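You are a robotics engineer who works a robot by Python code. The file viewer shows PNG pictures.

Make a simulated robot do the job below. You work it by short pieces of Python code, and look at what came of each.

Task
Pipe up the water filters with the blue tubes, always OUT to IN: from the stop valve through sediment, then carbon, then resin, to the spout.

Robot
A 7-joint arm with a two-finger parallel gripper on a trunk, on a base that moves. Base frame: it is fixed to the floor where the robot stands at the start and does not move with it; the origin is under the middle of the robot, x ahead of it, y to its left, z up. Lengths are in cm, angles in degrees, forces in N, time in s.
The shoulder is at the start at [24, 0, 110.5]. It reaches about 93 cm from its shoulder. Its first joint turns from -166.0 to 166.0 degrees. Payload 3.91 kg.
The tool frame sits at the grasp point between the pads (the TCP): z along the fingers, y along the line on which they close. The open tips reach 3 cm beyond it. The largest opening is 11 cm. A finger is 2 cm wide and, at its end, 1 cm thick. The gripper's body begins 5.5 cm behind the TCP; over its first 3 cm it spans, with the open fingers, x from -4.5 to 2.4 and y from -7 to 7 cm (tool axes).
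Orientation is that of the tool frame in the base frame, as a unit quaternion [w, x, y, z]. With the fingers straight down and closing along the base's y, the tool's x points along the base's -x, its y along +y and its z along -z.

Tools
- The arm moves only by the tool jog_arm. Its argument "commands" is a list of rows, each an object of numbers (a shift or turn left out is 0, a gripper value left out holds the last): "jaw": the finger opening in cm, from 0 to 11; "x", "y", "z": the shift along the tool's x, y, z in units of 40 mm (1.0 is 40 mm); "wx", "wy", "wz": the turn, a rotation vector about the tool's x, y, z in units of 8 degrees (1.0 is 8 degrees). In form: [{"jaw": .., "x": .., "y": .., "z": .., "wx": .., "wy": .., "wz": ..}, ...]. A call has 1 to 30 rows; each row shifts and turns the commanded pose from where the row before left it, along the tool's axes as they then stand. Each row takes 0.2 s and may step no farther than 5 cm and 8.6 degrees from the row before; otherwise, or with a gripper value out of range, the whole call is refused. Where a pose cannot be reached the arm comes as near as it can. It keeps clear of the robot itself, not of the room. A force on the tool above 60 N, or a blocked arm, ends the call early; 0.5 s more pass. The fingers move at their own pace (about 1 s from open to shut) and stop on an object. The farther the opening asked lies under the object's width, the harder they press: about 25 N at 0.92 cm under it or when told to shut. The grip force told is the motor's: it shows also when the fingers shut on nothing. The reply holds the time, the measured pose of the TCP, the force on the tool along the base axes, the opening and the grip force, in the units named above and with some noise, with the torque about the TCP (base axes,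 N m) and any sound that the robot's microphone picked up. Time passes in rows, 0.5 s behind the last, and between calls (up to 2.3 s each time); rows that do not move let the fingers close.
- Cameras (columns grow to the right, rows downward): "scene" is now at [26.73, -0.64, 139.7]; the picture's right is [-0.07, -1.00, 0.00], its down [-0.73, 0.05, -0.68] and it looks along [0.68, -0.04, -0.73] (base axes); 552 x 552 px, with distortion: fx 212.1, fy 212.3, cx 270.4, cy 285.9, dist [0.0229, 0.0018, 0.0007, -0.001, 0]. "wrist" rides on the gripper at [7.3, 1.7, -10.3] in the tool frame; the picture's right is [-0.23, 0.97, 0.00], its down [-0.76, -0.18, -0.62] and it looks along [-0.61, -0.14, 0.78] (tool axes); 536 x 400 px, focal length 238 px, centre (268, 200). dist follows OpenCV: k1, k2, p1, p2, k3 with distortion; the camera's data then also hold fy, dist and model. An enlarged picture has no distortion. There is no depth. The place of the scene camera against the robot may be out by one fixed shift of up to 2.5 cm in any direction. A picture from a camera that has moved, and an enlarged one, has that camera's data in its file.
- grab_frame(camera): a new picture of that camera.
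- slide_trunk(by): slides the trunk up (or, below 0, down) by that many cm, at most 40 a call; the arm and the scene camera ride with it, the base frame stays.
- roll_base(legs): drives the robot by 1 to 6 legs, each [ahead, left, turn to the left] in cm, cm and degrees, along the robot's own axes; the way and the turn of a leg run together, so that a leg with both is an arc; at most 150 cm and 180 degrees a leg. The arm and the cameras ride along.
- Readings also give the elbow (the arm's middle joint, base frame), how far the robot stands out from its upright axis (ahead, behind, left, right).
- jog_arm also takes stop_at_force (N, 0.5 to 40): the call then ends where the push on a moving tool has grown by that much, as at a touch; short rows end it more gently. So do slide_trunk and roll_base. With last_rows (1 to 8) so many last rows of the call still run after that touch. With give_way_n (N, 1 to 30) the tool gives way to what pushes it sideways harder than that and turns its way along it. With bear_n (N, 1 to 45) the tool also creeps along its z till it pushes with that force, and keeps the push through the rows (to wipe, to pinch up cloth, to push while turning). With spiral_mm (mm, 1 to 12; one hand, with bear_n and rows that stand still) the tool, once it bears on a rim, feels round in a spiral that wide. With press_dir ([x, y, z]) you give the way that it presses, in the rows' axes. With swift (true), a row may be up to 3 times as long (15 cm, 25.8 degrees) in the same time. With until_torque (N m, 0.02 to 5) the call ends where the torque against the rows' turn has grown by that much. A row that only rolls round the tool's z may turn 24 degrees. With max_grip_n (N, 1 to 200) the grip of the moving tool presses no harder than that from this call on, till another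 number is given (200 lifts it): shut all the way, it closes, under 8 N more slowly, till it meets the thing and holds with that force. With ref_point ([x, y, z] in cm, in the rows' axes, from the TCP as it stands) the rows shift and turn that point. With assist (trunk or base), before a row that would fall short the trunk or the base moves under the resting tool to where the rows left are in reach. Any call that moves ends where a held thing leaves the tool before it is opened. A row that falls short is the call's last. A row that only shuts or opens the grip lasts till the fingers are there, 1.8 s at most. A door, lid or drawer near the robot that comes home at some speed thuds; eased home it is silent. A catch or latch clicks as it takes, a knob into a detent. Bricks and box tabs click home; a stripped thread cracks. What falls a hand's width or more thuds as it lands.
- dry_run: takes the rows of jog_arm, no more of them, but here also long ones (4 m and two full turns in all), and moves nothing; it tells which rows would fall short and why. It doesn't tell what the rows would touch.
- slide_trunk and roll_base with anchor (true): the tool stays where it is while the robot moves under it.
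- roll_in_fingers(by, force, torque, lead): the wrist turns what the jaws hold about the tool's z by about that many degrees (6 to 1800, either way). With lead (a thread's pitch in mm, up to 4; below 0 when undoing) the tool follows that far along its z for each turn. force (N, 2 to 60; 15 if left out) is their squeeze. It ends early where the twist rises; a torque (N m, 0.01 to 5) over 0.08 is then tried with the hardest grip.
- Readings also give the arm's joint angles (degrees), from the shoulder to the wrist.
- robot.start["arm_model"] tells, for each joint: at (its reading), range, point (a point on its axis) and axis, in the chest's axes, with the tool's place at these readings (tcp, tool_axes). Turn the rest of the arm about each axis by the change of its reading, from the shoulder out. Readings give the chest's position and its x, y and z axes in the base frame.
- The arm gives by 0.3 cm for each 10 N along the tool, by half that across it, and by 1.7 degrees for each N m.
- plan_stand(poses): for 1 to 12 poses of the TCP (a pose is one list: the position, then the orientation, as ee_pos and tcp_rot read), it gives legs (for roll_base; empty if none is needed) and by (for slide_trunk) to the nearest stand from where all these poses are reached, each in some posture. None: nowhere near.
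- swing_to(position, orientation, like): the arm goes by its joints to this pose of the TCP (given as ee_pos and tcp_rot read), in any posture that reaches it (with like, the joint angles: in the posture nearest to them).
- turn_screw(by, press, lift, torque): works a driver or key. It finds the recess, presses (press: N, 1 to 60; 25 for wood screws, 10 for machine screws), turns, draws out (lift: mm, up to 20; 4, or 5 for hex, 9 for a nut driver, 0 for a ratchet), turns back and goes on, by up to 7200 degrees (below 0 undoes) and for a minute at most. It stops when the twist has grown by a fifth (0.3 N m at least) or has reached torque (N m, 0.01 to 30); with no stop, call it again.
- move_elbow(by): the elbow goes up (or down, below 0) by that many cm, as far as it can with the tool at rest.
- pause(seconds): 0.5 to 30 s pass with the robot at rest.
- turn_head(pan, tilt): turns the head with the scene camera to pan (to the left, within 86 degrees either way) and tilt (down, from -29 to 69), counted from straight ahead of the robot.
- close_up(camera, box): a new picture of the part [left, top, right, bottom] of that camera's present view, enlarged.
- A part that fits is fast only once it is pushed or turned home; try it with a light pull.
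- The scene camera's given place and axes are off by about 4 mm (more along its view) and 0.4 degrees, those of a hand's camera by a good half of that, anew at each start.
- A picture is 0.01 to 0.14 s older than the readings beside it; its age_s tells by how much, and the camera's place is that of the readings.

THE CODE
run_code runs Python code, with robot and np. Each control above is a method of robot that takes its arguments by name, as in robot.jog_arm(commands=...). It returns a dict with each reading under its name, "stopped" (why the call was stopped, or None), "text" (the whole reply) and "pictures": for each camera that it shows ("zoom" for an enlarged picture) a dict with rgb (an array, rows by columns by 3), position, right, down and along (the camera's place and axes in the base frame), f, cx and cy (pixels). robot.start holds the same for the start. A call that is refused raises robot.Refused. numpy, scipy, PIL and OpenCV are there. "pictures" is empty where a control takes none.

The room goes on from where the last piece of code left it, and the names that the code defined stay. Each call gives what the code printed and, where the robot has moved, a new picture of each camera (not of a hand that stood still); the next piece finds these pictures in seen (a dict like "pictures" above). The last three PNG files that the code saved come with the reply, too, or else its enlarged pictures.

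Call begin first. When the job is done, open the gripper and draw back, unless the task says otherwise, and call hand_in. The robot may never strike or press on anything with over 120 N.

Request:
begin()

```text
The code runs in /workdir/runs/start0.
clock: 0.0
ee_pos: [44.57, -22.59, 116.83]
tcp_rot: [0.0, 0.0, 1.0, 0.0]
ft_force: [-1.0, -0.5, 0.3]
wrist_torque: [0.03, -0.02, -0.02]
grip_width: 10.99
grip_force: 0.1
joint angles: [109.8, 101.7, -49.3, 123.0, 124.9, -115.2, 25.6]
elbow: [14.79, -33.64, 119.99]
trunk travel left (down, up): [-62.0, 6.2]
robot x, y, heading: [0.46, 0.1, 0.1]
stands out: [49.5, 34.0, 34.0, 41.1]
chest position: [14.05, 0.03, 110.4]
chest axes: [[1.0, 0.0, 0.0], [0.0, 1.0, 0.0], [0.0, 0.0, 1.0]]
head pan, tilt: [-3.8, 47.1]
at 0 s; pictures: scene, wrist
```

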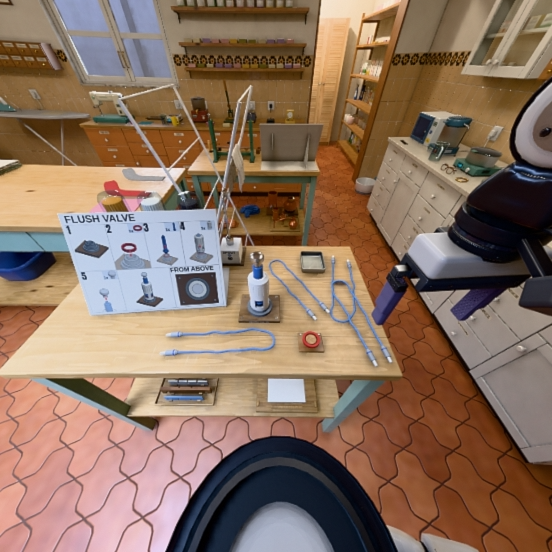

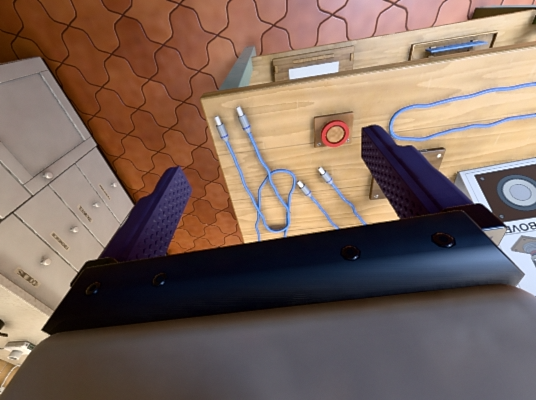

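```python
print(robot.start.keys())
print(robot.start['arm_model'])
r=robot.close_up(camera='scene', box=[130,200,410,420])
r=robot.close_up(camera='scene', box=[40,190,240,330])
r=robot.close_up(camera='scene', box=[160,80,340,260])
```

```text
dict_keys(['stopped', 'text', 'clock', 'ee_pos', 'tcp_rot', 'ft_force', 'wrist_torque', 'grip_width', 'grip_force', 'joint angles', 'elbow', 'trunk travel left (down, up)', 'robot x, y, heading', 'stands out', 'chest position', 'chest axes', 'head pan, tilt', 'pictures', 'arm_model'])
{'at': [109.77, 101.72, -49.27, 122.97, 124.92, -115.16, 25.58], 'range': [[-164.0, 164.0], [-66.0, 124.0], [-147.0, 147.0], [2.0, 147.0], [-164.0, 164.0], [-115.0, 115.0], [-172.0, 172.0]], 'point': [[10.0, 0.0, 10.0], [10.0, 0.0, 0.0], [6.42, -9.95, 2.19], [0.75, -33.64, 9.57], [10.63, -32.11, 16.3], [30.61, -22.54, 26.71], [30.61, -22.54, 19.71]], 'axis': [[0.0, 0.0, -1.0], [-0.941, 0.3383, 0.0], [-0.3312, -0.9214, 0.2032], [-0.5619, 0.3656, 0.742], [0.8162, 0.391, 0.4255], [0.432, -0.9019, 0.0], [0.0003, 0.0001, -1.0]], 'slides': [False, False, False, False, False, False, False], 'tcp': [30.61, -22.54, 6.21], 'tool_axes': [[-1.0, -0.0003, -0.0003], [-0.0003, 1.0, 0.0001], [0.0003, 0.0001, -1.0]]}
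at 0 s; pictures: 002_zoom.png, 003_zoom.png, 004_zoom.png
```

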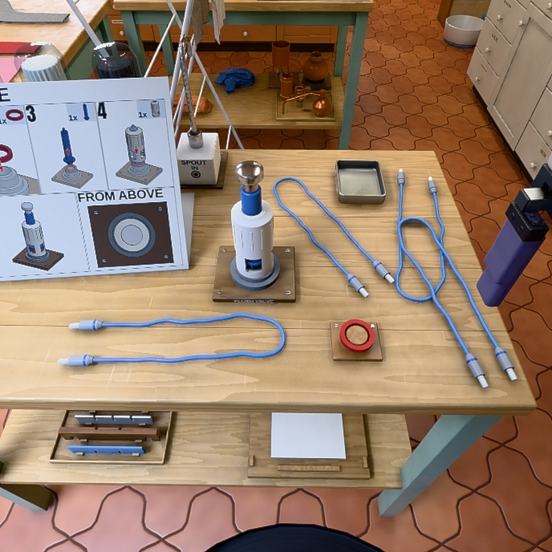

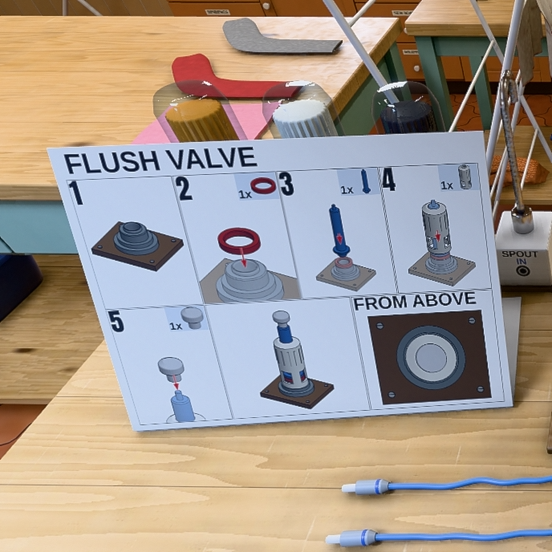

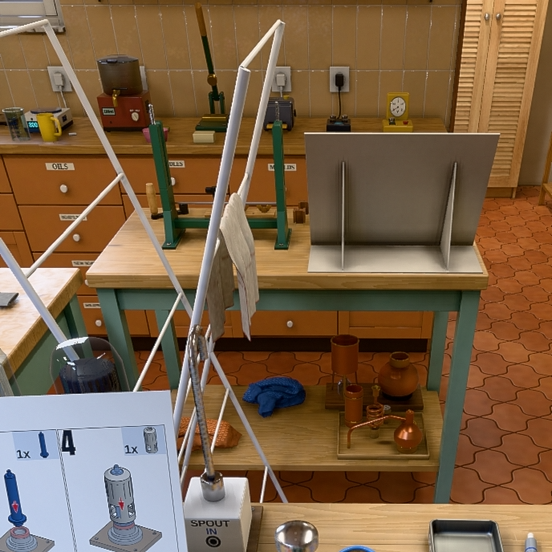

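```python
import numpy as np, cv2
from PIL import Image
from scipy.spatial.transform import Rotation as R
def save(p,name):
    Image.fromarray(np.asarray(p['rgb'] if isinstance(p,dict) else p).astype(np.uint8)).save(name)
P0=robot.start['pictures']
print({k:(v if k!='rgb' else v.shape) for k,v in P0['scene'].items()})
print({k:(v if k!='rgb' else v.shape) for k,v in P0['wrist'].items()})
ims=[]
for pan,tilt in [(45,35),(-45,35),(0,25)]:
    r=robot.turn_head(pan=pan,tilt=tilt)
    print(r['text']); print(r['pictures'].keys())
    g=robot.grab_frame(camera='scene')
    save(g['pictures']['scene'],f'look_{pan}.png')
```

```text
{'position': array([ 26.73,  -0.64, 139.7 ]), 'right': array([-0.0657, -0.9978,  0.    ]), 'down': array([-0.7308,  0.0481, -0.6809]), 'along': array([ 0.6794, -0.0448, -0.7324]), 'f': 212.1, 'cx': 270.4, 'cy': 285.9, 'fy': 212.3, 'dist': array([ 0.0229,  0.0018,  0.0007, -0.001 ,  0.    ]), 'model': 'radial', 'age_s': 0.117, 'rgb': (552, 552, 3)}
{'position': array([ 37.24, -20.74, 127.02]), 'right': array([ 2.268e-01,  9.739e-01, -4.000e-04]), 'down': array([ 0.7615, -0.177 ,  0.6235]), 'along': array([ 0.6071, -0.1417, -0.7818]), 'f': 237.6, 'cx': 268.0, 'cy': 200.0, 'age_s': 0.132, 'rgb': (400, 536, 3)}
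clock: 1.6
ee_pos: [44.57, -22.59, 116.83]
tcp_rot: [0.0, 0.0, 1.0, 0.0]
ft_force: [-0.6, 0.0, 0.2]
wrist_torque: [0.0, 0.04, 0.01]
grip_width: 10.99
grip_force: 0.2
joint angles: [109.8, 101.7, -49.3, 123.0, 124.9, -115.2, 25.6]
elbow: [14.79, -33.64, 119.99]
trunk travel left (down, up): [-62.0, 6.2]
robot x, y, heading: [0.46, 0.1, 0.1]
stands out: [49.5, 34.0, 34.0, 41.1]
chest position: [14.05, 0.03, 110.4]
chest axes: [[1.0, 0.0, 0.0], [0.0, 1.0, 0.0], [0.0, 0.0, 1.0]]
head pan, tilt: [45.1, 35.0]
dict_keys([])
clock: 3.6
ee_pos: [44.57, -22.59, 116.83]
tcp_rot: [0.0, 0.0, 1.0, 0.0]
ft_force: [0.3, 0.0, 0.0]
wrist_torque: [-0.02, 0.01, -0.02]
grip_width: 10.99
grip_force: 0.0
joint angles: [109.8, 101.7, -49.3, 123.0, 124.9, -115.2, 25.6]
elbow: [14.79, -33.64, 119.99]
trunk travel left (down, up): [-62.0, 6.2]
robot x, y, heading: [0.46, 0.1, 0.1]
stands out: [49.5, 34.0, 34.0, 41.1]
chest position: [14.05, 0.03, 110.4]
chest axes: [[1.0, 0.0, 0.0], [0.0, 1.0, 0.0], [0.0, 0.0, 1.0]]
head pan, tilt: [-44.9, 35.0]
dict_keys([])
clock: 5.1
ee_pos: [44.57, -22.59, 116.83]
tcp_rot: [0.0, 0.0, 1.0, 0.0]
ft_force: [-0.1, -0.1, 0.0]
wrist_torque: [-0.01, -0.01, -0.02]
grip_width: 10.99
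grip_force: 0.1
joint angles: [109.8, 101.7, -49.3, 123.0, 124.9, -115.2, 25.6]
elbow: [14.79, -33.64, 119.99]
trunk travel left (down, up): [-62.0, 6.2]
robot x, y, heading: [0.46, 0.1, 0.1]
stands out: [49.5, 34.0, 34.0, 41.1]
chest position: [14.05, 0.03, 110.41]
chest axes: [[1.0, 0.0, 0.0], [0.0, 1.0, 0.0], [0.0, 0.0, 1.0]]
head pan, tilt: [-0.2, 25.1]
dict_keys([])
at 5 s; pictures: scene, wrist, look_45.png, look_-45.png, look_0.png
```

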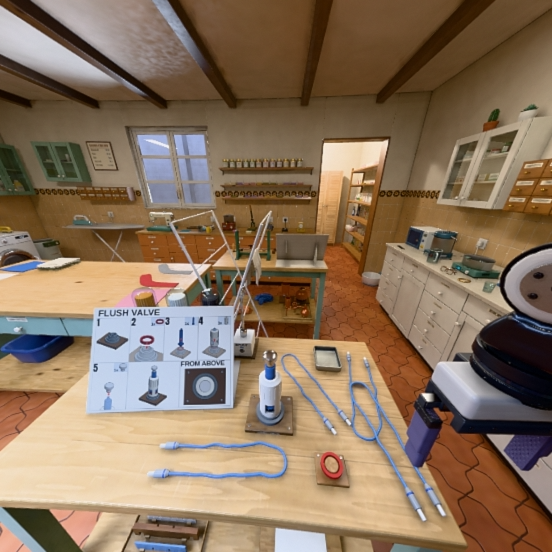

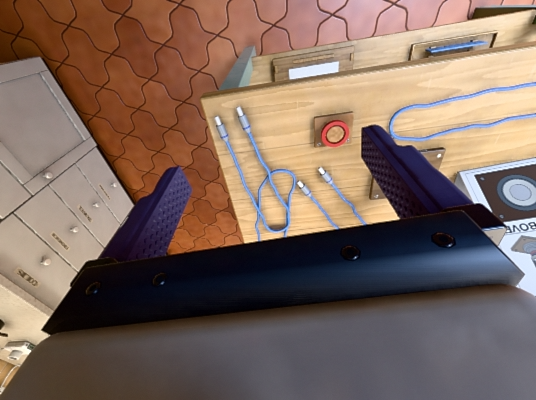

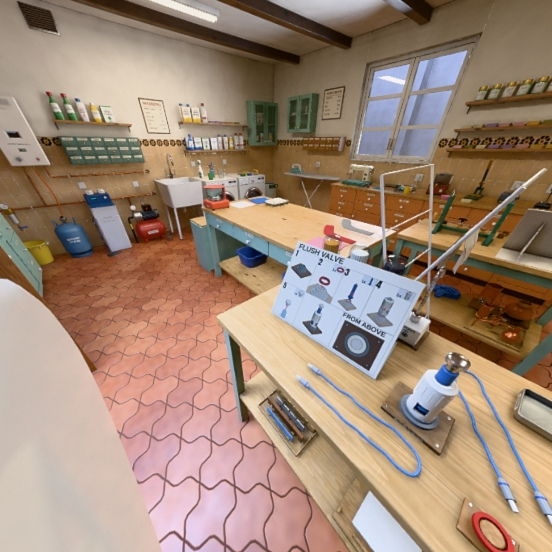

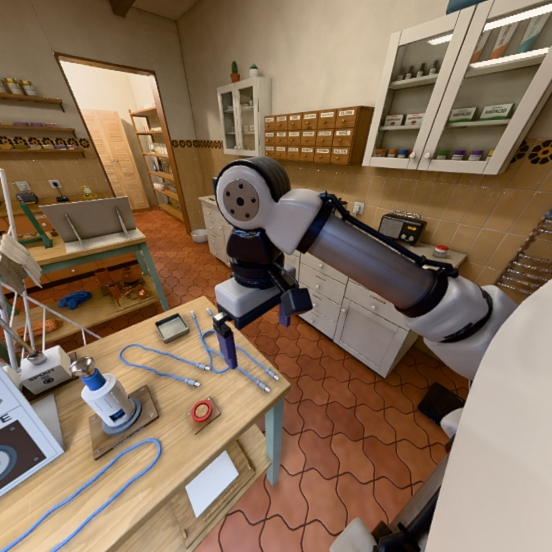

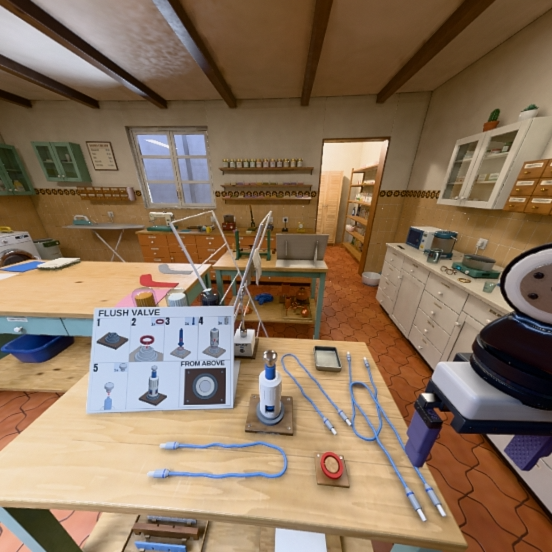

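```python
def ray(p,u,v):
    fx=p['f']; fy=p.get('fy',fx)
    if 'dist' in p and p['dist'] is not None:
        K=np.array([[fx,0,p['cx']],[0,fy,p['cy']],[0,0,1.]])
        x,y=cv2.undistortPoints(np.array([[[u,v]]],float),K,np.asarray(p['dist'],float))[0,0]
    else:
        x,y=(u-p['cx'])/fx,(v-p['cy'])/fy
    d=np.asarray(p['along'])+x*np.asarray(p['right'])+y*np.asarray(p['down'])
    return np.asarray(p['position'],float), d/np.linalg.norm(d)
def onz(p,u,v,z):
    o,d=ray(p,u,v); return o+d*(z-o[2])/d[2]
def onplane(p,u,v,pt,n):
    o,d=ray(p,u,v); n=np.asarray(n,float); return o+d*((np.asarray(pt)-o)@n)/(d@n)
def tri(obs):
    A=np.zeros((3,3)); b=np.zeros(3); rs=[]
    for p,u,v in obs:
        o,d=ray(p,u,v); M=np.eye(3)-np.outer(d,d); A+=M; b+=M@o; rs.append((o,M))
    X=np.linalg.solve(A,b)
    return X,[round(float(np.linalg.norm(M@(X-o))),2) for o,M in rs]
def proj(p,X):
    X=np.asarray(X,float)-np.asarray(p['position']); z=X@np.asarray(p['along'])
    x=X@np.asarray(p['right'])/z; y=X@np.asarray(p['down'])/z
    if 'dist' in p and p['dist'] is not None:
        k1,k2,p1,p2,k3=p['dist']; r2=x*x+y*y; s=1+k1*r2+k2*r2**2+k3*r2**3
        x,y=x*s+2*p1*x*y+p2*(r2+2*x*x), y*s+p1*(r2+2*y*y)+2*p2*x*y
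    return np.array([p['cx']+p['f']*x,p['cy']+p.get('fy',p['f'])*y])
np.set_printoptions(precision=2,suppress=True)
S,W=P0['scene'],P0['wrist']
print(tri([(S,402,376),(W,201,97)]))
print(tri([(S,311,340),(W,335,132)]))
print(tri([(S,376,365),(W,239,108)]))
print(tri([(S,391,362),(W,217,117)]))
for z in [75]:
    for n,(u,v) in dict(nr=(402,376),nl=(0,375),fr=(350,246),cardL=(89,316),cardR=(226,306),valve=(259,308),spout=(232,262),tray=(312,262)).items():
        print(n,onz(S,u,v,z))
```

```text
(array([ 45.09, -34.39,  85.41]), [0.62, 0.62])
(array([ 54.97, -13.4 ,  87.92]), [0.65, 0.65])
(array([ 47.72, -28.46,  86.83]), [0.71, 0.71])
(array([ 48.27, -32.54,  86.83]), [0.73, 0.73])
nr [ 47.91 -41.12  75.  ]
nl [56.79 75.95 75.  ]
fr [111.45 -46.36  75.  ]
cardL [76.28 61.84 75.  ]
cardR [77.41 13.02 75.  ]
valve [75.62  0.47 75.  ]
spout [103.04  12.2   75.  ]
tray [100.61 -24.9   75.  ]
at 5 s; pictures: none, as the robot has not moved
```

```python
for z in [86]:
    for n,(u,v) in dict(nr=(402,376),nl=(0,375),fr=(350,246),cardL=(89,316),cardR=(226,306),valve=(259,308),spout=(232,262),tray=(312,262)).items():
        print(n,onz(S,u,v,z))
r=robot.turn_head(pan=15,tilt=40)
g=robot.grab_frame(camera='scene'); S1=g['pictures']['scene']
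print({k:(v if k!='rgb' else v.shape) for k,v in S1.items()})
r=robot.close_up(camera='scene', box=[130,200,330,400])
```

```text
nr [ 44.31 -34.24  86.  ]
nl [51.68 62.92 86.  ]
fr [ 97.04 -38.59  86.  ]
cardL [67.86 51.21 86.  ]
cardR [68.79 10.7  86.  ]
valve [67.3   0.28 86.  ]
spout [90.06 10.02 86.  ]
tray [ 88.05 -20.77  86.  ]
{'position': array([ 27.15,   2.72, 140.95]), 'right': array([ 0.26, -0.97,  0.  ]), 'down': array([-0.62, -0.17, -0.77]), 'along': array([ 0.74,  0.2 , -0.64]), 'f': 212.1, 'cx': 270.4, 'cy': 285.9, 'fy': 212.3, 'dist': array([ 0.02,  0.  ,  0.  , -0.  ,  0.  ]), 'model': 'radial', 'age_s': 0.109, 'rgb': (552, 552, 3)}
at 6 s; pictures: scene, wrist, 014_zoom.png
```

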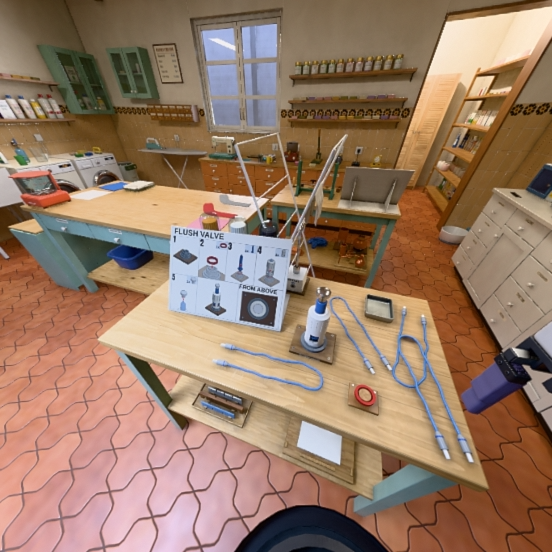

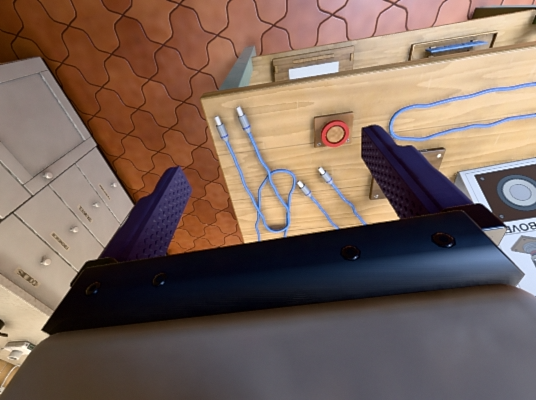

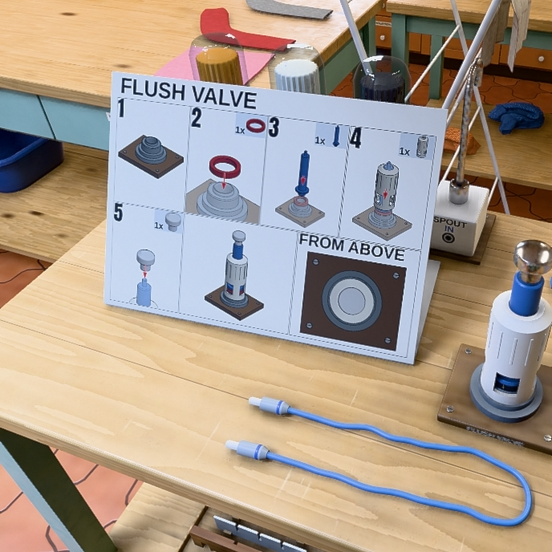

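```python
def q2R(q): return R.from_quat([q[1],q[2],q[3],q[0]])
def R2q(Rm):
    q=Rm.as_quat(); return [q[3],q[0],q[1],q[2]]
last={'r':None}
def state():
    r=robot.pause(seconds=0.5); last['r']=r; return r
def pose(r=None):
    r=r or last['r']
    return np.array(r['ee_pos'],float), q2R(r['tcp_rot'])
def rows_between(p0,R0,p1,R1,step=3.5,astep=7.0,n=None):
    dp=np.asarray(p1,float)-p0; rv=(R0.inv()*R1).as_rotvec()
    if n is None: n=max(1,int(np.ceil(max(np.linalg.norm(dp)/step,np.degrees(np.linalg.norm(rv))/astep))))
    rows=[]; Rc=R0
    for i in range(n):
        d=Rc.inv().apply(dp/n)/4.0; w=np.degrees(rv/n)/8.0
        rows.append(dict(x=float(d[0]),y=float(d[1]),z=float(d[2]),wx=float(w[0]),wy=float(w[1]),wz=float(w[2])))
        Rc=Rc*R.from_rotvec(rv/n)
    return rows
def brief(r):
    print('pos',np.array(r['ee_pos']),'F',r['ft_force'],'T',r['wrist_torque'],'grip',r['grip_width'],r['grip_force'],'stop',r['stopped'])
    print('  joints',r['joint angles'],'elbow',r['elbow'])
    known=('clock','ee_pos','tcp_rot','ft_force','wrist_torque','grip_width','grip_force','joint angles','elbow','trunk travel','robot x','stands out','chest','head pan')
    for l in r['text'].split('\n'):
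        if not l.startswith(known): print('  >>',l)
def jog(rows,**kw):
    r=None
    for i in range(0,len(rows),30):
        r=robot.jog_arm(commands=rows[i:i+30],**kw); last['r']=r
        if r['stopped']: break
    return r
def goto(p1,R1=None,step=3.5,astep=7.0,jaw=None,quiet=False,**kw):
    p0,R0=pose()
    if R1 is None: R1=R0
    rows=rows_between(p0,R0,p1,R1,step,astep)
    if jaw is not None: rows[0]['jaw']=jaw
    r=jog(rows,**kw)
    if not quiet: brief(r)
    return r
def dry(p1,R1=None,step=3.5,astep=7.0):
    p0,R0=pose()
    if R1 is None: R1=R0
    rows=rows_between(p0,R0,p1,R1,step,astep)
    if len(rows)>30: rows=rows_between(p0,R0,p1,R1,n=30)
    r=robot.dry_run(commands=rows); print(r['text']); return r
def frame(zdir,xhint):
    z=np.asarray(zdir,float); z/=np.linalg.norm(z); x=np.asarray(xhint,float); x=x-z*(x@z); x/=np.linalg.norm(x)
    return R.from_matrix(np.column_stack([x,np.cross(z,x),z]))
DOWN=frame([0,0,-1],[-1,0,0])
def Rz(a): return R.from_euler('z',a,degrees=True)
def Ry(a): return R.from_euler('y',a,degrees=True)
def Rx(a): return R.from_euler('x',a,degrees=True)
r=robot.slide_trunk(by=6); last['r']=r; brief(r)
dry([50,-5,132],DOWN)
dry([65,25,132],DOWN)
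print(onplane(S,57,212,[78,30,0],[1,0,0]),onplane(S,216,209,[78,30,0],[1,0,0]))
```

```text
pos [ 44.62 -22.58 122.66] F [0.0, 0.7, 0.2] T [-0.02, 0.0, 0.0] grip 10.99 0.0 stop None
  joints [109.8, 101.8, -49.2, 122.9, 125.0, -115.2, 25.5] elbow [14.99, -33.51, 125.89]
would fall short: row 5, 6 (row 5: the arm would meet the robot's body; short by 2.0 cm and 0.0 degrees; another posture of the arm reaches the last pose; with assist the robot looks for a place from which the rows are in reach)
every row is in reach
[ 78.    46.64 113.78] [ 78.     9.64 113.7 ]
at 8 s; pictures: scene, wrist
```

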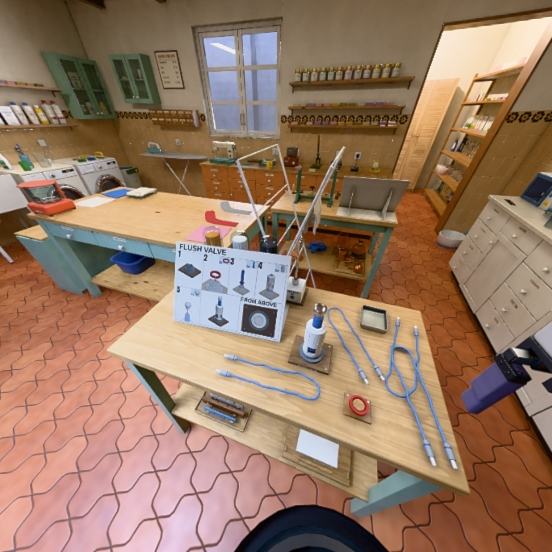

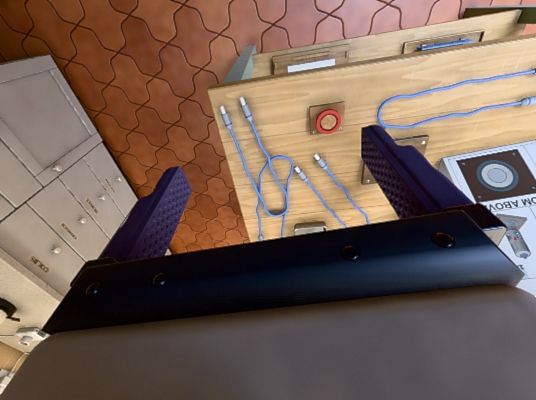

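```python
r=goto([62,-12,130],DOWN)
r=goto([72,28,132],DOWN)
```

```text
pos [ 62.22 -12.01 129.92] F [0.1, 0.3, -0.3] T [0.01, 0.0, -0.01] grip 10.99 0.2 stop None
  joints [74.8, 116.2, -58.3, 98.2, 123.5, -113.9, 38.3] elbow [35.16, -29.74, 134.21]
  >> joints allow a turn about the tool's z of: [0.0, -210.0]
pos [ 71.6   28.21 132.09] F [-0.3, -0.1, -0.3] T [0.0, -0.01, -0.04] grip 10.99 0.1 stop None
  joints [4.8, 122.9, -79.8, 59.0, 115.2, -114.2, 62.7] elbow [54.18, 1.07, 136.41]
  >> joints allow a turn about the tool's z of: [110.0, -230.0]
at 12 s; pictures: scene, wrist
```

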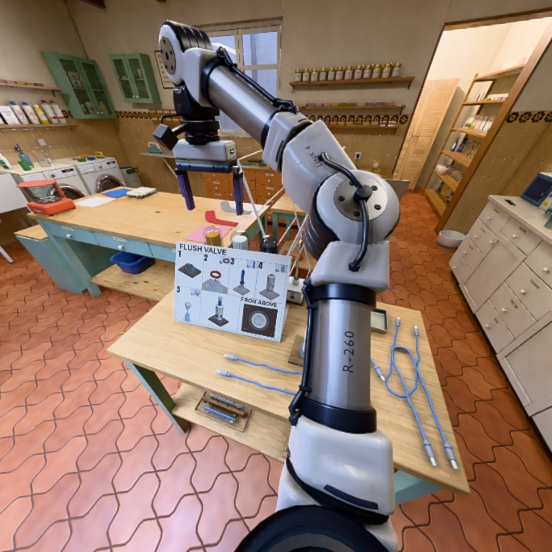

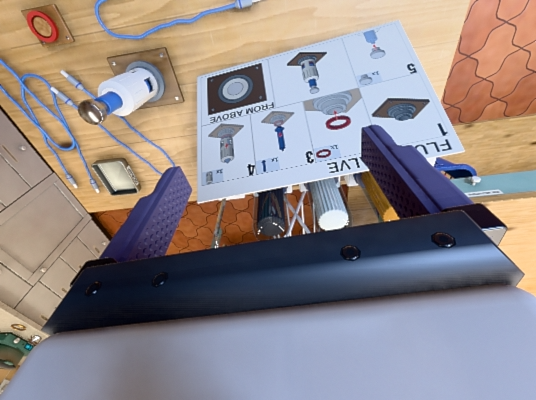

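```python
Wa=seen['wrist']
r=goto([70,0,130],DOWN)
Rs=Rz(70)*DOWN
dry([75,0,125],Rs)
r=goto([75,0,125],Rs)
```

```text
pos [ 70.17  -0.15 129.88] F [-0.5, -0.3, 0.4] T [0.0, -0.01, 0.02] grip 10.99 0.0 stop None
  joints [49.9, 115.7, -63.2, 86.6, 116.9, -115.2, 49.1] elbow [46.82, -22.36, 133.57]
  >> joints allow a turn about the tool's z of: [120.0, -220.0]
every row is in reach
pos [ 74.95  -0.14 125.11] F [-0.6, -0.5, 0.7] T [-0.02, -0.01, -0.02] grip 10.99 0.0 stop None
  joints [45.3, 111.6, -68.8, 82.7, 110.2, -112.4, -24.5] elbow [49.73, -20.98, 130.77]
  >> joints allow a turn about the tool's z of: [200.0, -140.0]
at 17 s; pictures: scene, wrist
```

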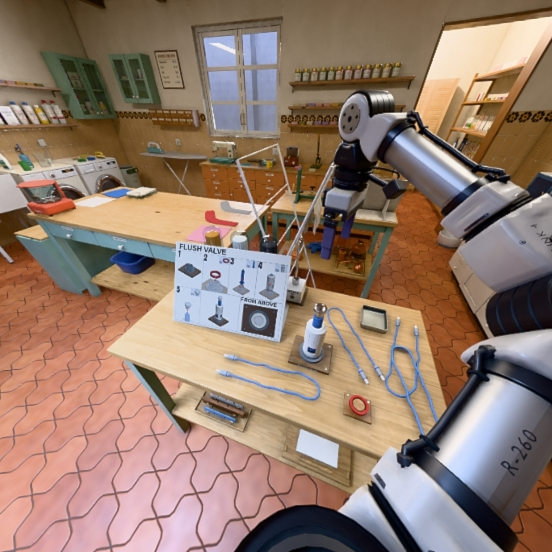

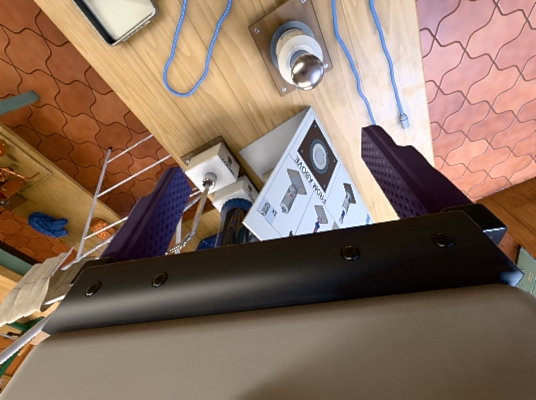

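```python
Wb=seen['wrist']
Rs=Rz(80)*Ry(-30)*DOWN
print(Rs.as_matrix())
dry([80,-8,114],Rs)
r=goto([80,-8,114],Rs)
```

```text
[[-0.15 -0.98  0.09]
 [-0.85  0.17  0.49]
 [-0.5  -0.   -0.87]]
every row is in reach
pos [ 80.08  -7.87 114.06] F [-0.7, 0.0, 0.0] T [-0.01, 0.03, 0.01] grip 10.99 0.1 stop None
  joints [56.7, 90.3, -67.0, 81.2, 111.3, -94.6, -50.2] elbow [46.59, -28.41, 118.11]
  >> joints allow a turn about the tool's z of: [240.0, -120.0]
at 18 s; pictures: scene, wrist
```

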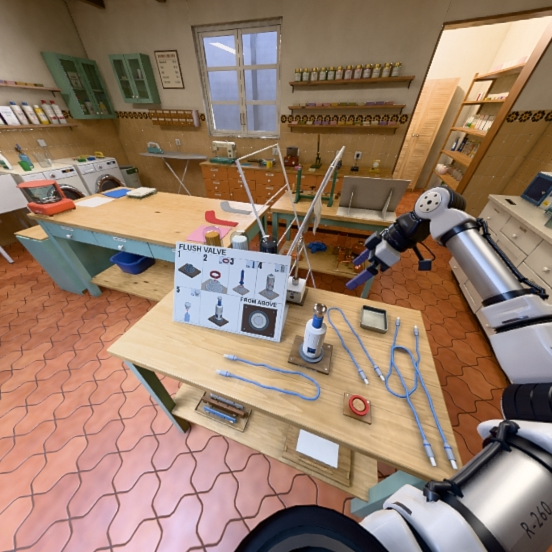

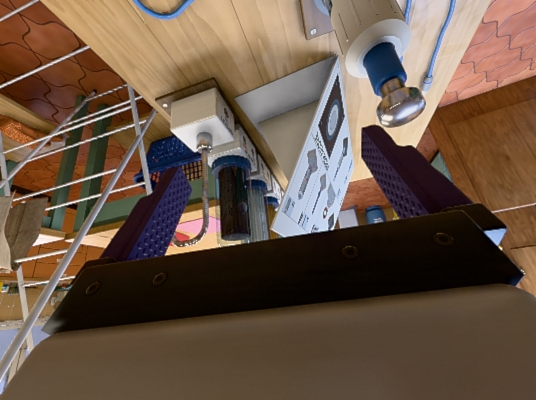

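```python
Wc=seen['wrist']
def zoom(cam,box,name=None,flip=False):
    z=robot.close_up(camera=cam,box=box)['pictures']['zoom']
    if name:
        im=np.asarray(z['rgb'])
        save(im[::-1,::-1] if flip else im,name)
    return z
z=zoom('wrist',[140,40,380,260],'a.png',True)
print({k:(v if k!='rgb' else v.shape) for k,v in z.items()})
print('card corner R bottom',tri([(Wb,310,107),(Wc,338,56),(S,226,306)]))
print('card corner R top',tri([(Wb,243,224),(Wc,271,228),(S,216,209),(Wa,198,203)]))
print('foot rear R',tri([(Wb,240,152),(Wc,235,97)]))
print('card L top',tri([(S,57,212),(Wa,465,151)]))
print('card L bot',tri([(S,89,316),(Wa,398,21)]))
```

```text
{'position': array([ 76.32, -19.01, 119.3 ]), 'right': array([-0.92,  0.36,  0.12]), 'down': array([0.24, 0.31, 0.92]), 'along': array([ 0.3 ,  0.88, -0.37]), 'f': 432.0, 'cx': 282.5, 'cy': 290.9, 'age_s': 0.139, 'rgb': (400, 536, 3)}
card corner R bottom (array([71.61, 11.84, 83.53]), [0.48, 0.76, 0.87])
card corner R top (array([ 87.01,  11.87, 110.03]), [0.41, 0.44, 0.94, 0.22])
foot rear R (array([90.63, 11.76, 84.36]), [0.01, 0.01])
card L top (array([ 87.6 ,  55.56, 108.91]), [0.05, 0.05])
card L bot (array([71.72, 55.7 , 81.1 ]), [0.25, 0.25])
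at 18 s; pictures: a.png
```

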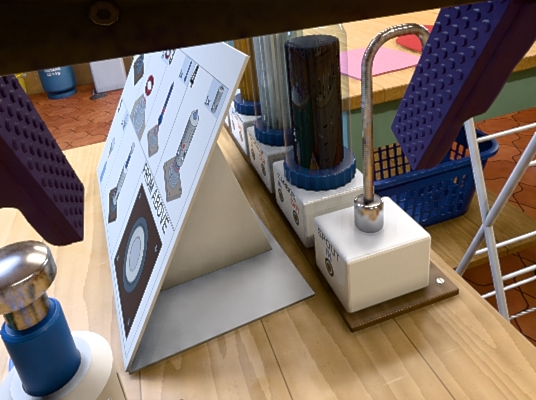

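```python
import time
Rs=Rz(55)*Ry(-35)*DOWN
dry([84,-2,100],Rs)
r=goto([84,-8,112],Rs)
Wd=robot.grab_frame(camera='wrist')['pictures']['wrist']
zd=zoom('wrist',[130,30,400,232],'a.png',True)
```

```text
every row is in reach
pos [ 83.87  -7.98 111.95] F [0.5, 0.1, 0.4] T [0.01, 0.01, 0.02] grip 10.99 0.0 stop None
  joints [59.6, 87.7, -70.1, 86.7, 102.6, -78.6, -27.4] elbow [44.96, -28.95, 116.57]
  >> joints allow a turn about the tool's z of: [220.0, -140.0]
at 20 s; pictures: scene, wrist, a.png
```

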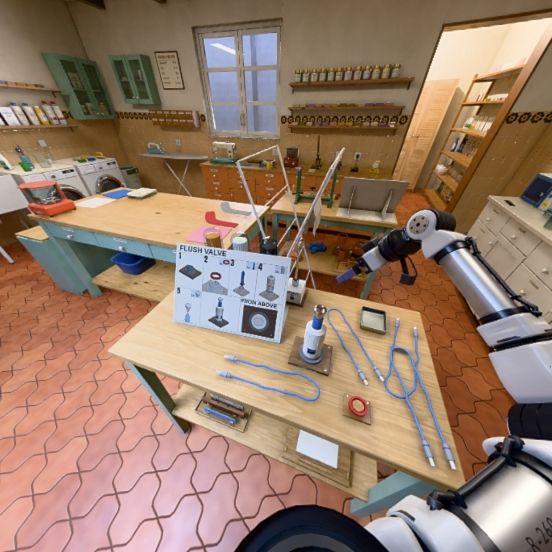

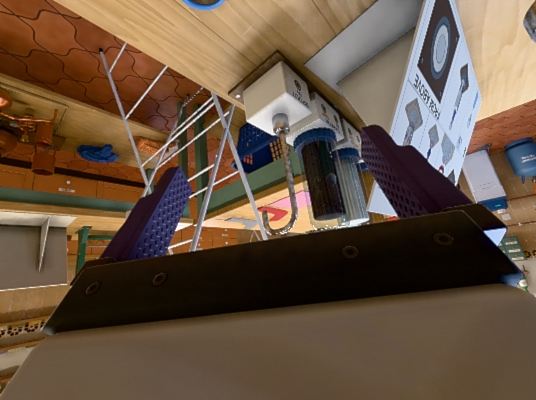

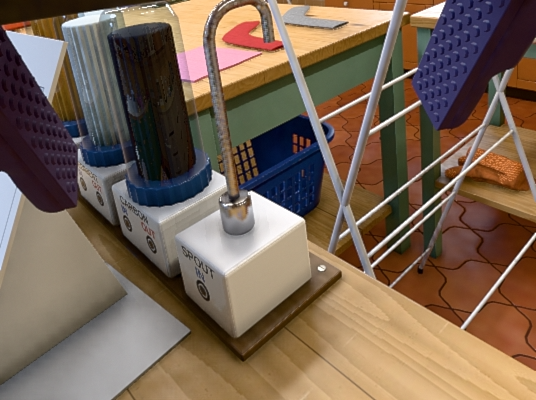

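```python
def zf(z,u,v):  # pixel in flipped zoom -> obs
    h,w=z['rgb'].shape[:2]; return (z,w-1-u,h-1-v)
zc=z
print('spout port',tri([zf(zc,330,267),zf(zd,203,290)]))
print('board screw',tri([zf(zc,440,282),zf(zd,322,268)]))
print('board front corner',tri([zf(zc,352,326),zf(zd,244,355)]))
print('foot corner',tri([zf(zc,314,293),zf(zd,190,331)]))
print('carbon out',tri([zf(zc,297,226),zf(zd,152,245)]))
print('spout top',tri([zf(zc,405,27),zf(zd,238,0)]))
S2=seen['scene']
print('rack foot',tri([(Wc,90,96),(Wd,101,51)]))
for n,(u,v) in dict(nr=(402,376),nl=(0,375),fr=(350,246),cardL=(89,316),cardR=(226,306),valve=(259,308),spout=(232,262),tray=(312,262)).items():
    print(n,onz(S,u,v,83.5))
r=goto([72,-12,128],DOWN)
```

```text
spout port (array([92.4 , 10.94, 87.96]), [0.0, 0.0])
board screw (array([101.06,   5.47,  86.7 ]), [0.0, 0.0])
board front corner (array([91.18,  5.27, 86.31]), [0.1, 0.1])
foot corner (array([90.56, 11.17, 85.17]), [0.06, 0.06])
carbon out (array([88.41,  9.32, 95.69]), [0.2, 0.2])
spout top (array([103.42,  13.8 , 109.52]), [0.03, 0.03])
rack foot (array([ 79.89, -16.48, 113.89]), [1.38, 1.38])
nr [ 45.13 -35.8   83.5 ]
nl [52.84 65.88 83.5 ]
fr [100.32 -40.35  83.5 ]
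cardL [69.77 53.63 83.5 ]
cardR [70.75 11.22 83.5 ]
valve [69.19  0.32 83.5 ]
spout [93.01 10.51 83.5 ]
tray [ 90.9  -21.71  83.5 ]
pos [ 72.01 -12.33 128.3 ] F [0.1, 0.2, 0.0] T [0.06, 0.05, 0.01] grip 10.99 0.1 stop None
  joints [62.3, 117.8, -71.1, 82.5, 117.2, -110.0, 29.6] elbow [41.23, -26.43, 134.97]
  >> joints allow a turn about the tool's z of: [140.0, -200.0]
at 22 s; pictures: scene, wrist
```

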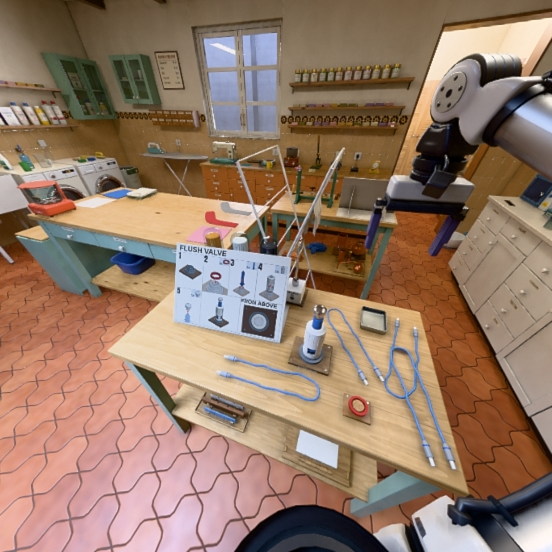

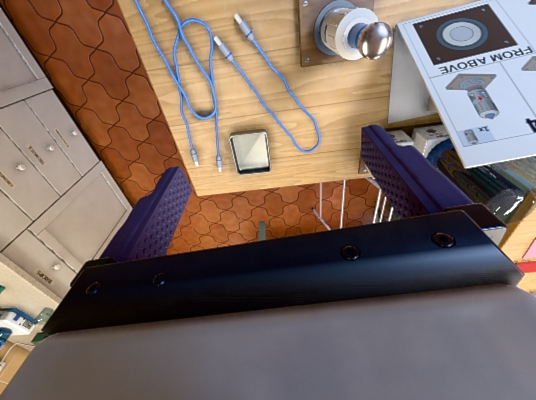

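```python
import os
def hires(cam='wrist',box=(0,0,536,266),k=3):
    # mosaic of close-ups at about k times
    base=robot.grab_frame(camera=cam)['pictures'][cam]
    H,Wd_=base['rgb'].shape[:2]; tw,th=Wd_/k,H/k
    f=base['f']*k; cx=(base['cx']-box[0])*k; cy=(base['cy']-box[1])*k
    ow,oh=int((box[2]-box[0])*k),int((box[3]-box[1])*k)
    out=np.zeros((oh,ow,3),np.uint8)
    for y0 in np.arange(box[1],box[3]-1,th-2):
        for x0 in np.arange(box[0],box[2]-1,tw-2):
            x0=min(x0,Wd_-tw); y0=min(y0,H-th)
            z=robot.close_up(camera=cam,box=[int(x0),int(y0),int(x0+tw),int(y0+th)])['pictures']['zoom']
            s=f/z['f']; M=np.array([[s,0,cx-s*z['cx']],[0,s,cy-s*z['cy']]])
            im=cv2.warpAffine(np.asarray(z['rgb']).astype(np.uint8),M,(ow,oh),flags=cv2.INTER_LINEAR,borderMode=cv2.BORDER_REPLICATE)
            m=cv2.warpAffine(np.ones(z['rgb'].shape[:2],np.uint8),M,(ow,oh),flags=cv2.INTER_NEAREST)>0
            out[m]=im[m]
    return dict(rgb=out,position=z['position'],right=z['right'],down=z['down'],along=z['along'],f=f,cx=cx,cy=cy)
def flip(p):
    h,w=p['rgb'].shape[:2]; q=dict(p); q['rgb']=np.ascontiguousarray(np.asarray(p['rgb'])[::-1,::-1]); q['right']=-np.asarray(p['right']); q['down']=-np.asarray(p['down']); q['cx']=w-1-p['cx']; q['cy']=h-1-p['cy']; return q
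def ortho(p,z,xr,yr,res=10,grid=5):
    xs=np.arange(xr[1],xr[0],-1/res); ys=np.arange(yr[1],yr[0],-1/res)
    X,Y=np.meshgrid(xs,ys,indexing='ij'); D=np.stack([X,Y,np.full_like(X,z)],-1)-np.asarray(p['position'])
    zz=D@np.asarray(p['along']); x=D@np.asarray(p['right'])/zz; y=D@np.asarray(p['down'])/zz
    if p.get('dist') is not None:
        k1,k2,p1,p2,k3=p['dist']; r2=x*x+y*y; s=1+k1*r2+k2*r2**2
        x,y=x*s+2*p1*x*y+p2*(r2+2*x*x), y*s+p1*(r2+2*y*y)+2*p2*x*y
    u=(p['cx']+p['f']*x).astype(np.float32); v=(p['cy']+p.get('fy',p['f'])*y).astype(np.float32); u[zz<=0]=-1
    im=cv2.remap(np.asarray(p['rgb']).astype(np.uint8),u,v,cv2.INTER_LINEAR)
    if grid:
        ov=im.copy()
        for gx in np.arange(np.ceil(xr[0]/grid)*grid,xr[1],grid):
            r_=int(round((xr[1]-gx)*res)); cv2.line(ov,(0,r_),(im.shape[1],r_),(0,255,0),1); cv2.putText(im,'%g'%gx,(2,r_-2),0,0.4,(255,255,0),1);cv2.putText(ov,'%g'%gx,(2,r_-2),0,0.4,(255,255,0),1)
        for gy in np.arange(np.ceil(yr[0]/grid)*grid,yr[1],grid):
            c_=int(round((yr[1]-gy)*res)); cv2.line(ov,(c_,0),(c_,im.shape[0]),(0,255,0),1); cv2.putText(im,'%g'%gy,(c_+2,12),0,0.4,(255,255,0),1);cv2.putText(ov,'%g'%gy,(c_+2,12),0,0.4,(255,255,0),1)
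        im=cv2.addWeighted(im,0.7,ov,0.3,0)
    return im
t=time.time()
H1=flip(hires()); save(H1,'h1.png')
r=goto([58,-12,124],DOWN)
H2=flip(hires()); save(H2,'h2.png')
print(time.time()-t)
save(ortho(H2,84,(42,106),(-45,25),12),'o.png')
```

```text
pos [ 58.01 -11.8  123.86] F [0.0, -0.5, 0.1] T [0.02, -0.02, -0.01] grip 10.99 0.1 stop None
  joints [83.2, 111.8, -58.8, 113.7, 123.9, -107.1, 42.0] elbow [30.87, -32.43, 131.99]
  >> joints allow a turn about the tool's z of: [0.0, -220.0]
16.61531400680542
at 24 s; pictures: scene, wrist, h1.png, h2.png, o.png
```

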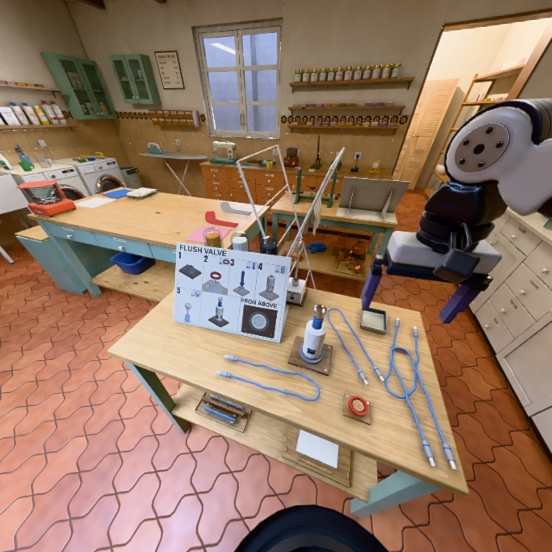

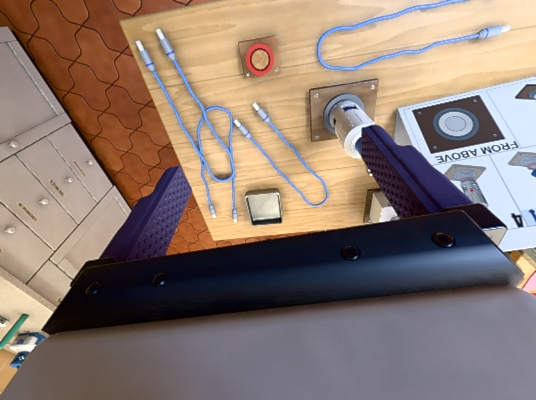

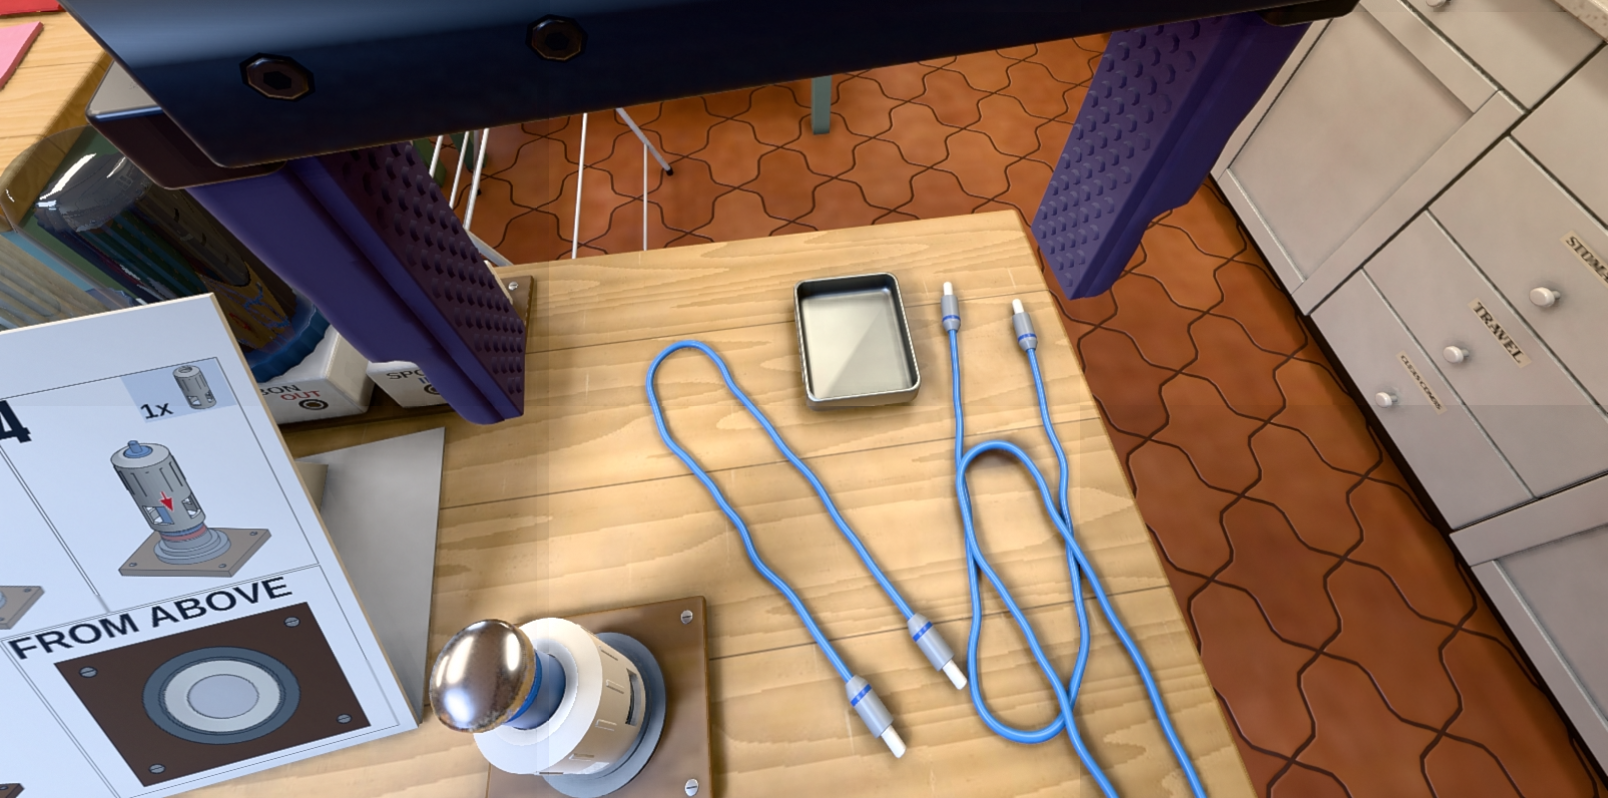

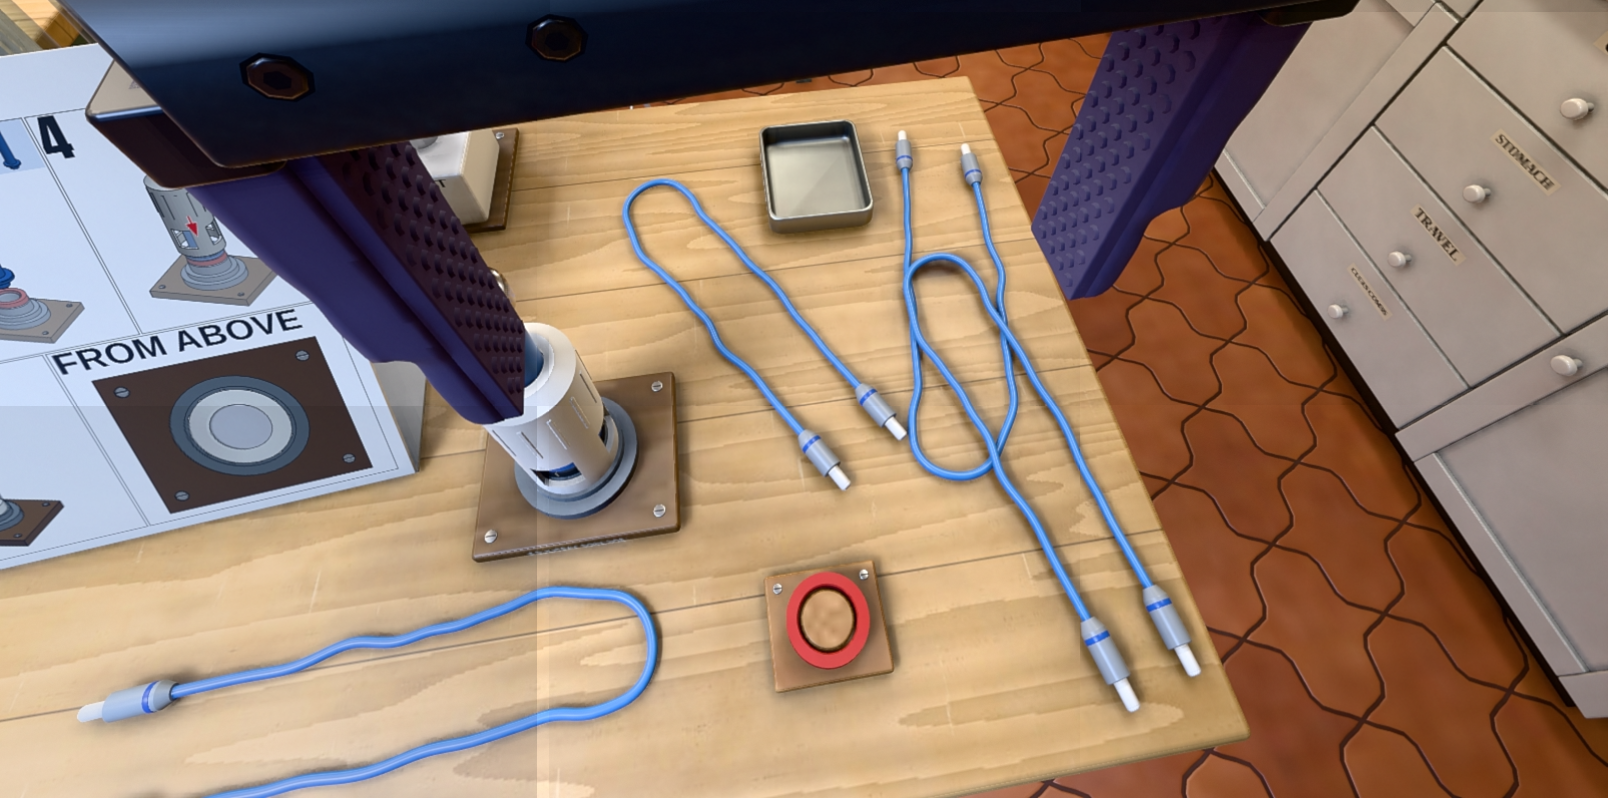

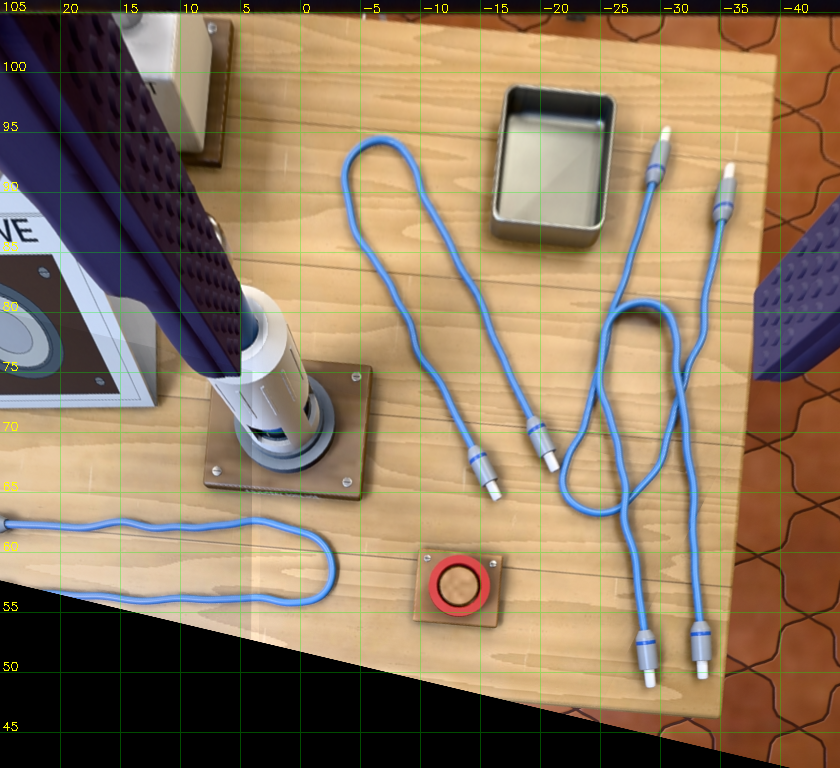

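```python
for n,a,b in [('cardRb',(418,727),(416,473)),('tableFR',(1016,209),(967,76)),('tip',(899,752),(843,485)),('vscrew',(687,616),(657,386)),('bscrew',(513,286),(499,135))]:
    print(n,tri([(H1,*a),(H2,*b)]))
print('cardRt',tri([(H1,213,294),(Wb,243,224),(Wc,271,228),(Wa,198,203)]))
print('footR',tri([(H1,444,428),zf(zc,314,293),zf(zd,190,331)]))
print('carbon out',tri([(H1,314,405),zf(zd,152,245)]))
print('spout in',tri([(H1,431,389),zf(zc,330,267),zf(zd,203,290)]))
r=goto([62,-10,130],DOWN)
r=robot.roll_base(legs=[[2,45,0]]); last['r']=r; print(r['text'])
r=robot.turn_head(pan=30,tilt=35)
```

```text
cardRb (array([71.49, 11.65, 85.51]), [0.24, 0.24])
tableFR (array([100.51, -39.14,  84.81]), [0.06, 0.06])
tip (array([ 64.  , -15.88,  86.21]), [0.09, 0.09])
vscrew (array([73.57, -4.78, 86.26]), [0.15, 0.15])
bscrew (array([101.6 ,   6.85,  86.03]), [0.15, 0.15])
cardRt (array([ 87.03,  12.14, 110.42]), [0.13, 0.18, 0.07, 0.07])
footR (array([91.45, 13.  , 83.11]), [0.07, 0.07, 0.11])
carbon out (array([93.99, 21.5 , 86.37]), [0.09, 0.09])
spout in (array([93.65, 13.17, 85.66]), [0.03, 0.07, 0.09])
pos [ 61.96 -10.07 129.88] F [0.0, 0.5, 0.2] T [-0.01, 0.01, -0.02] grip 10.99 0.0 stop None
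  joints [73.9, 117.0, -58.5, 100.2, 124.9, -112.4, 41.3] elbow [35.61, -29.13, 135.19]
  >> joints allow a turn about the tool's z of: [0.0, -210.0]
clock: 31.8
ee_pos: [62.7, 9.48, 129.84]
tcp_rot: [-0.001, 0.001, 1.0, -0.001]
ft_force: [0.4, -0.1, -0.6]
wrist_torque: [0.04, 0.02, -0.01]
grip_width: 10.99
grip_force: 0.1
joint angles: [73.9, 117.0, -58.4, 100.2, 124.9, -112.4, 41.3]
elbow: [36.33, -9.89, 134.93]
trunk travel left (down, up): [-68.4, -0.2]
robot x, y, heading: [0.75, 19.83, -0.1]
stands out: [67.1, 34.0, 34.0, 36.6]
chest position: [14.76, 19.6, 116.86]
chest axes: [[1.0, 0.0007, 0.0], [-0.0007, 1.0, 0.0], [0.0, 0.0, 1.0]]
head pan, tilt: [15.0, 40.0]
stops so far: 1
stopped in leg 1: the robot was blocked (the scanner: something stands in the base's way); the commanded pose is now the measured one
at 33 s; pictures: scene, wrist
```

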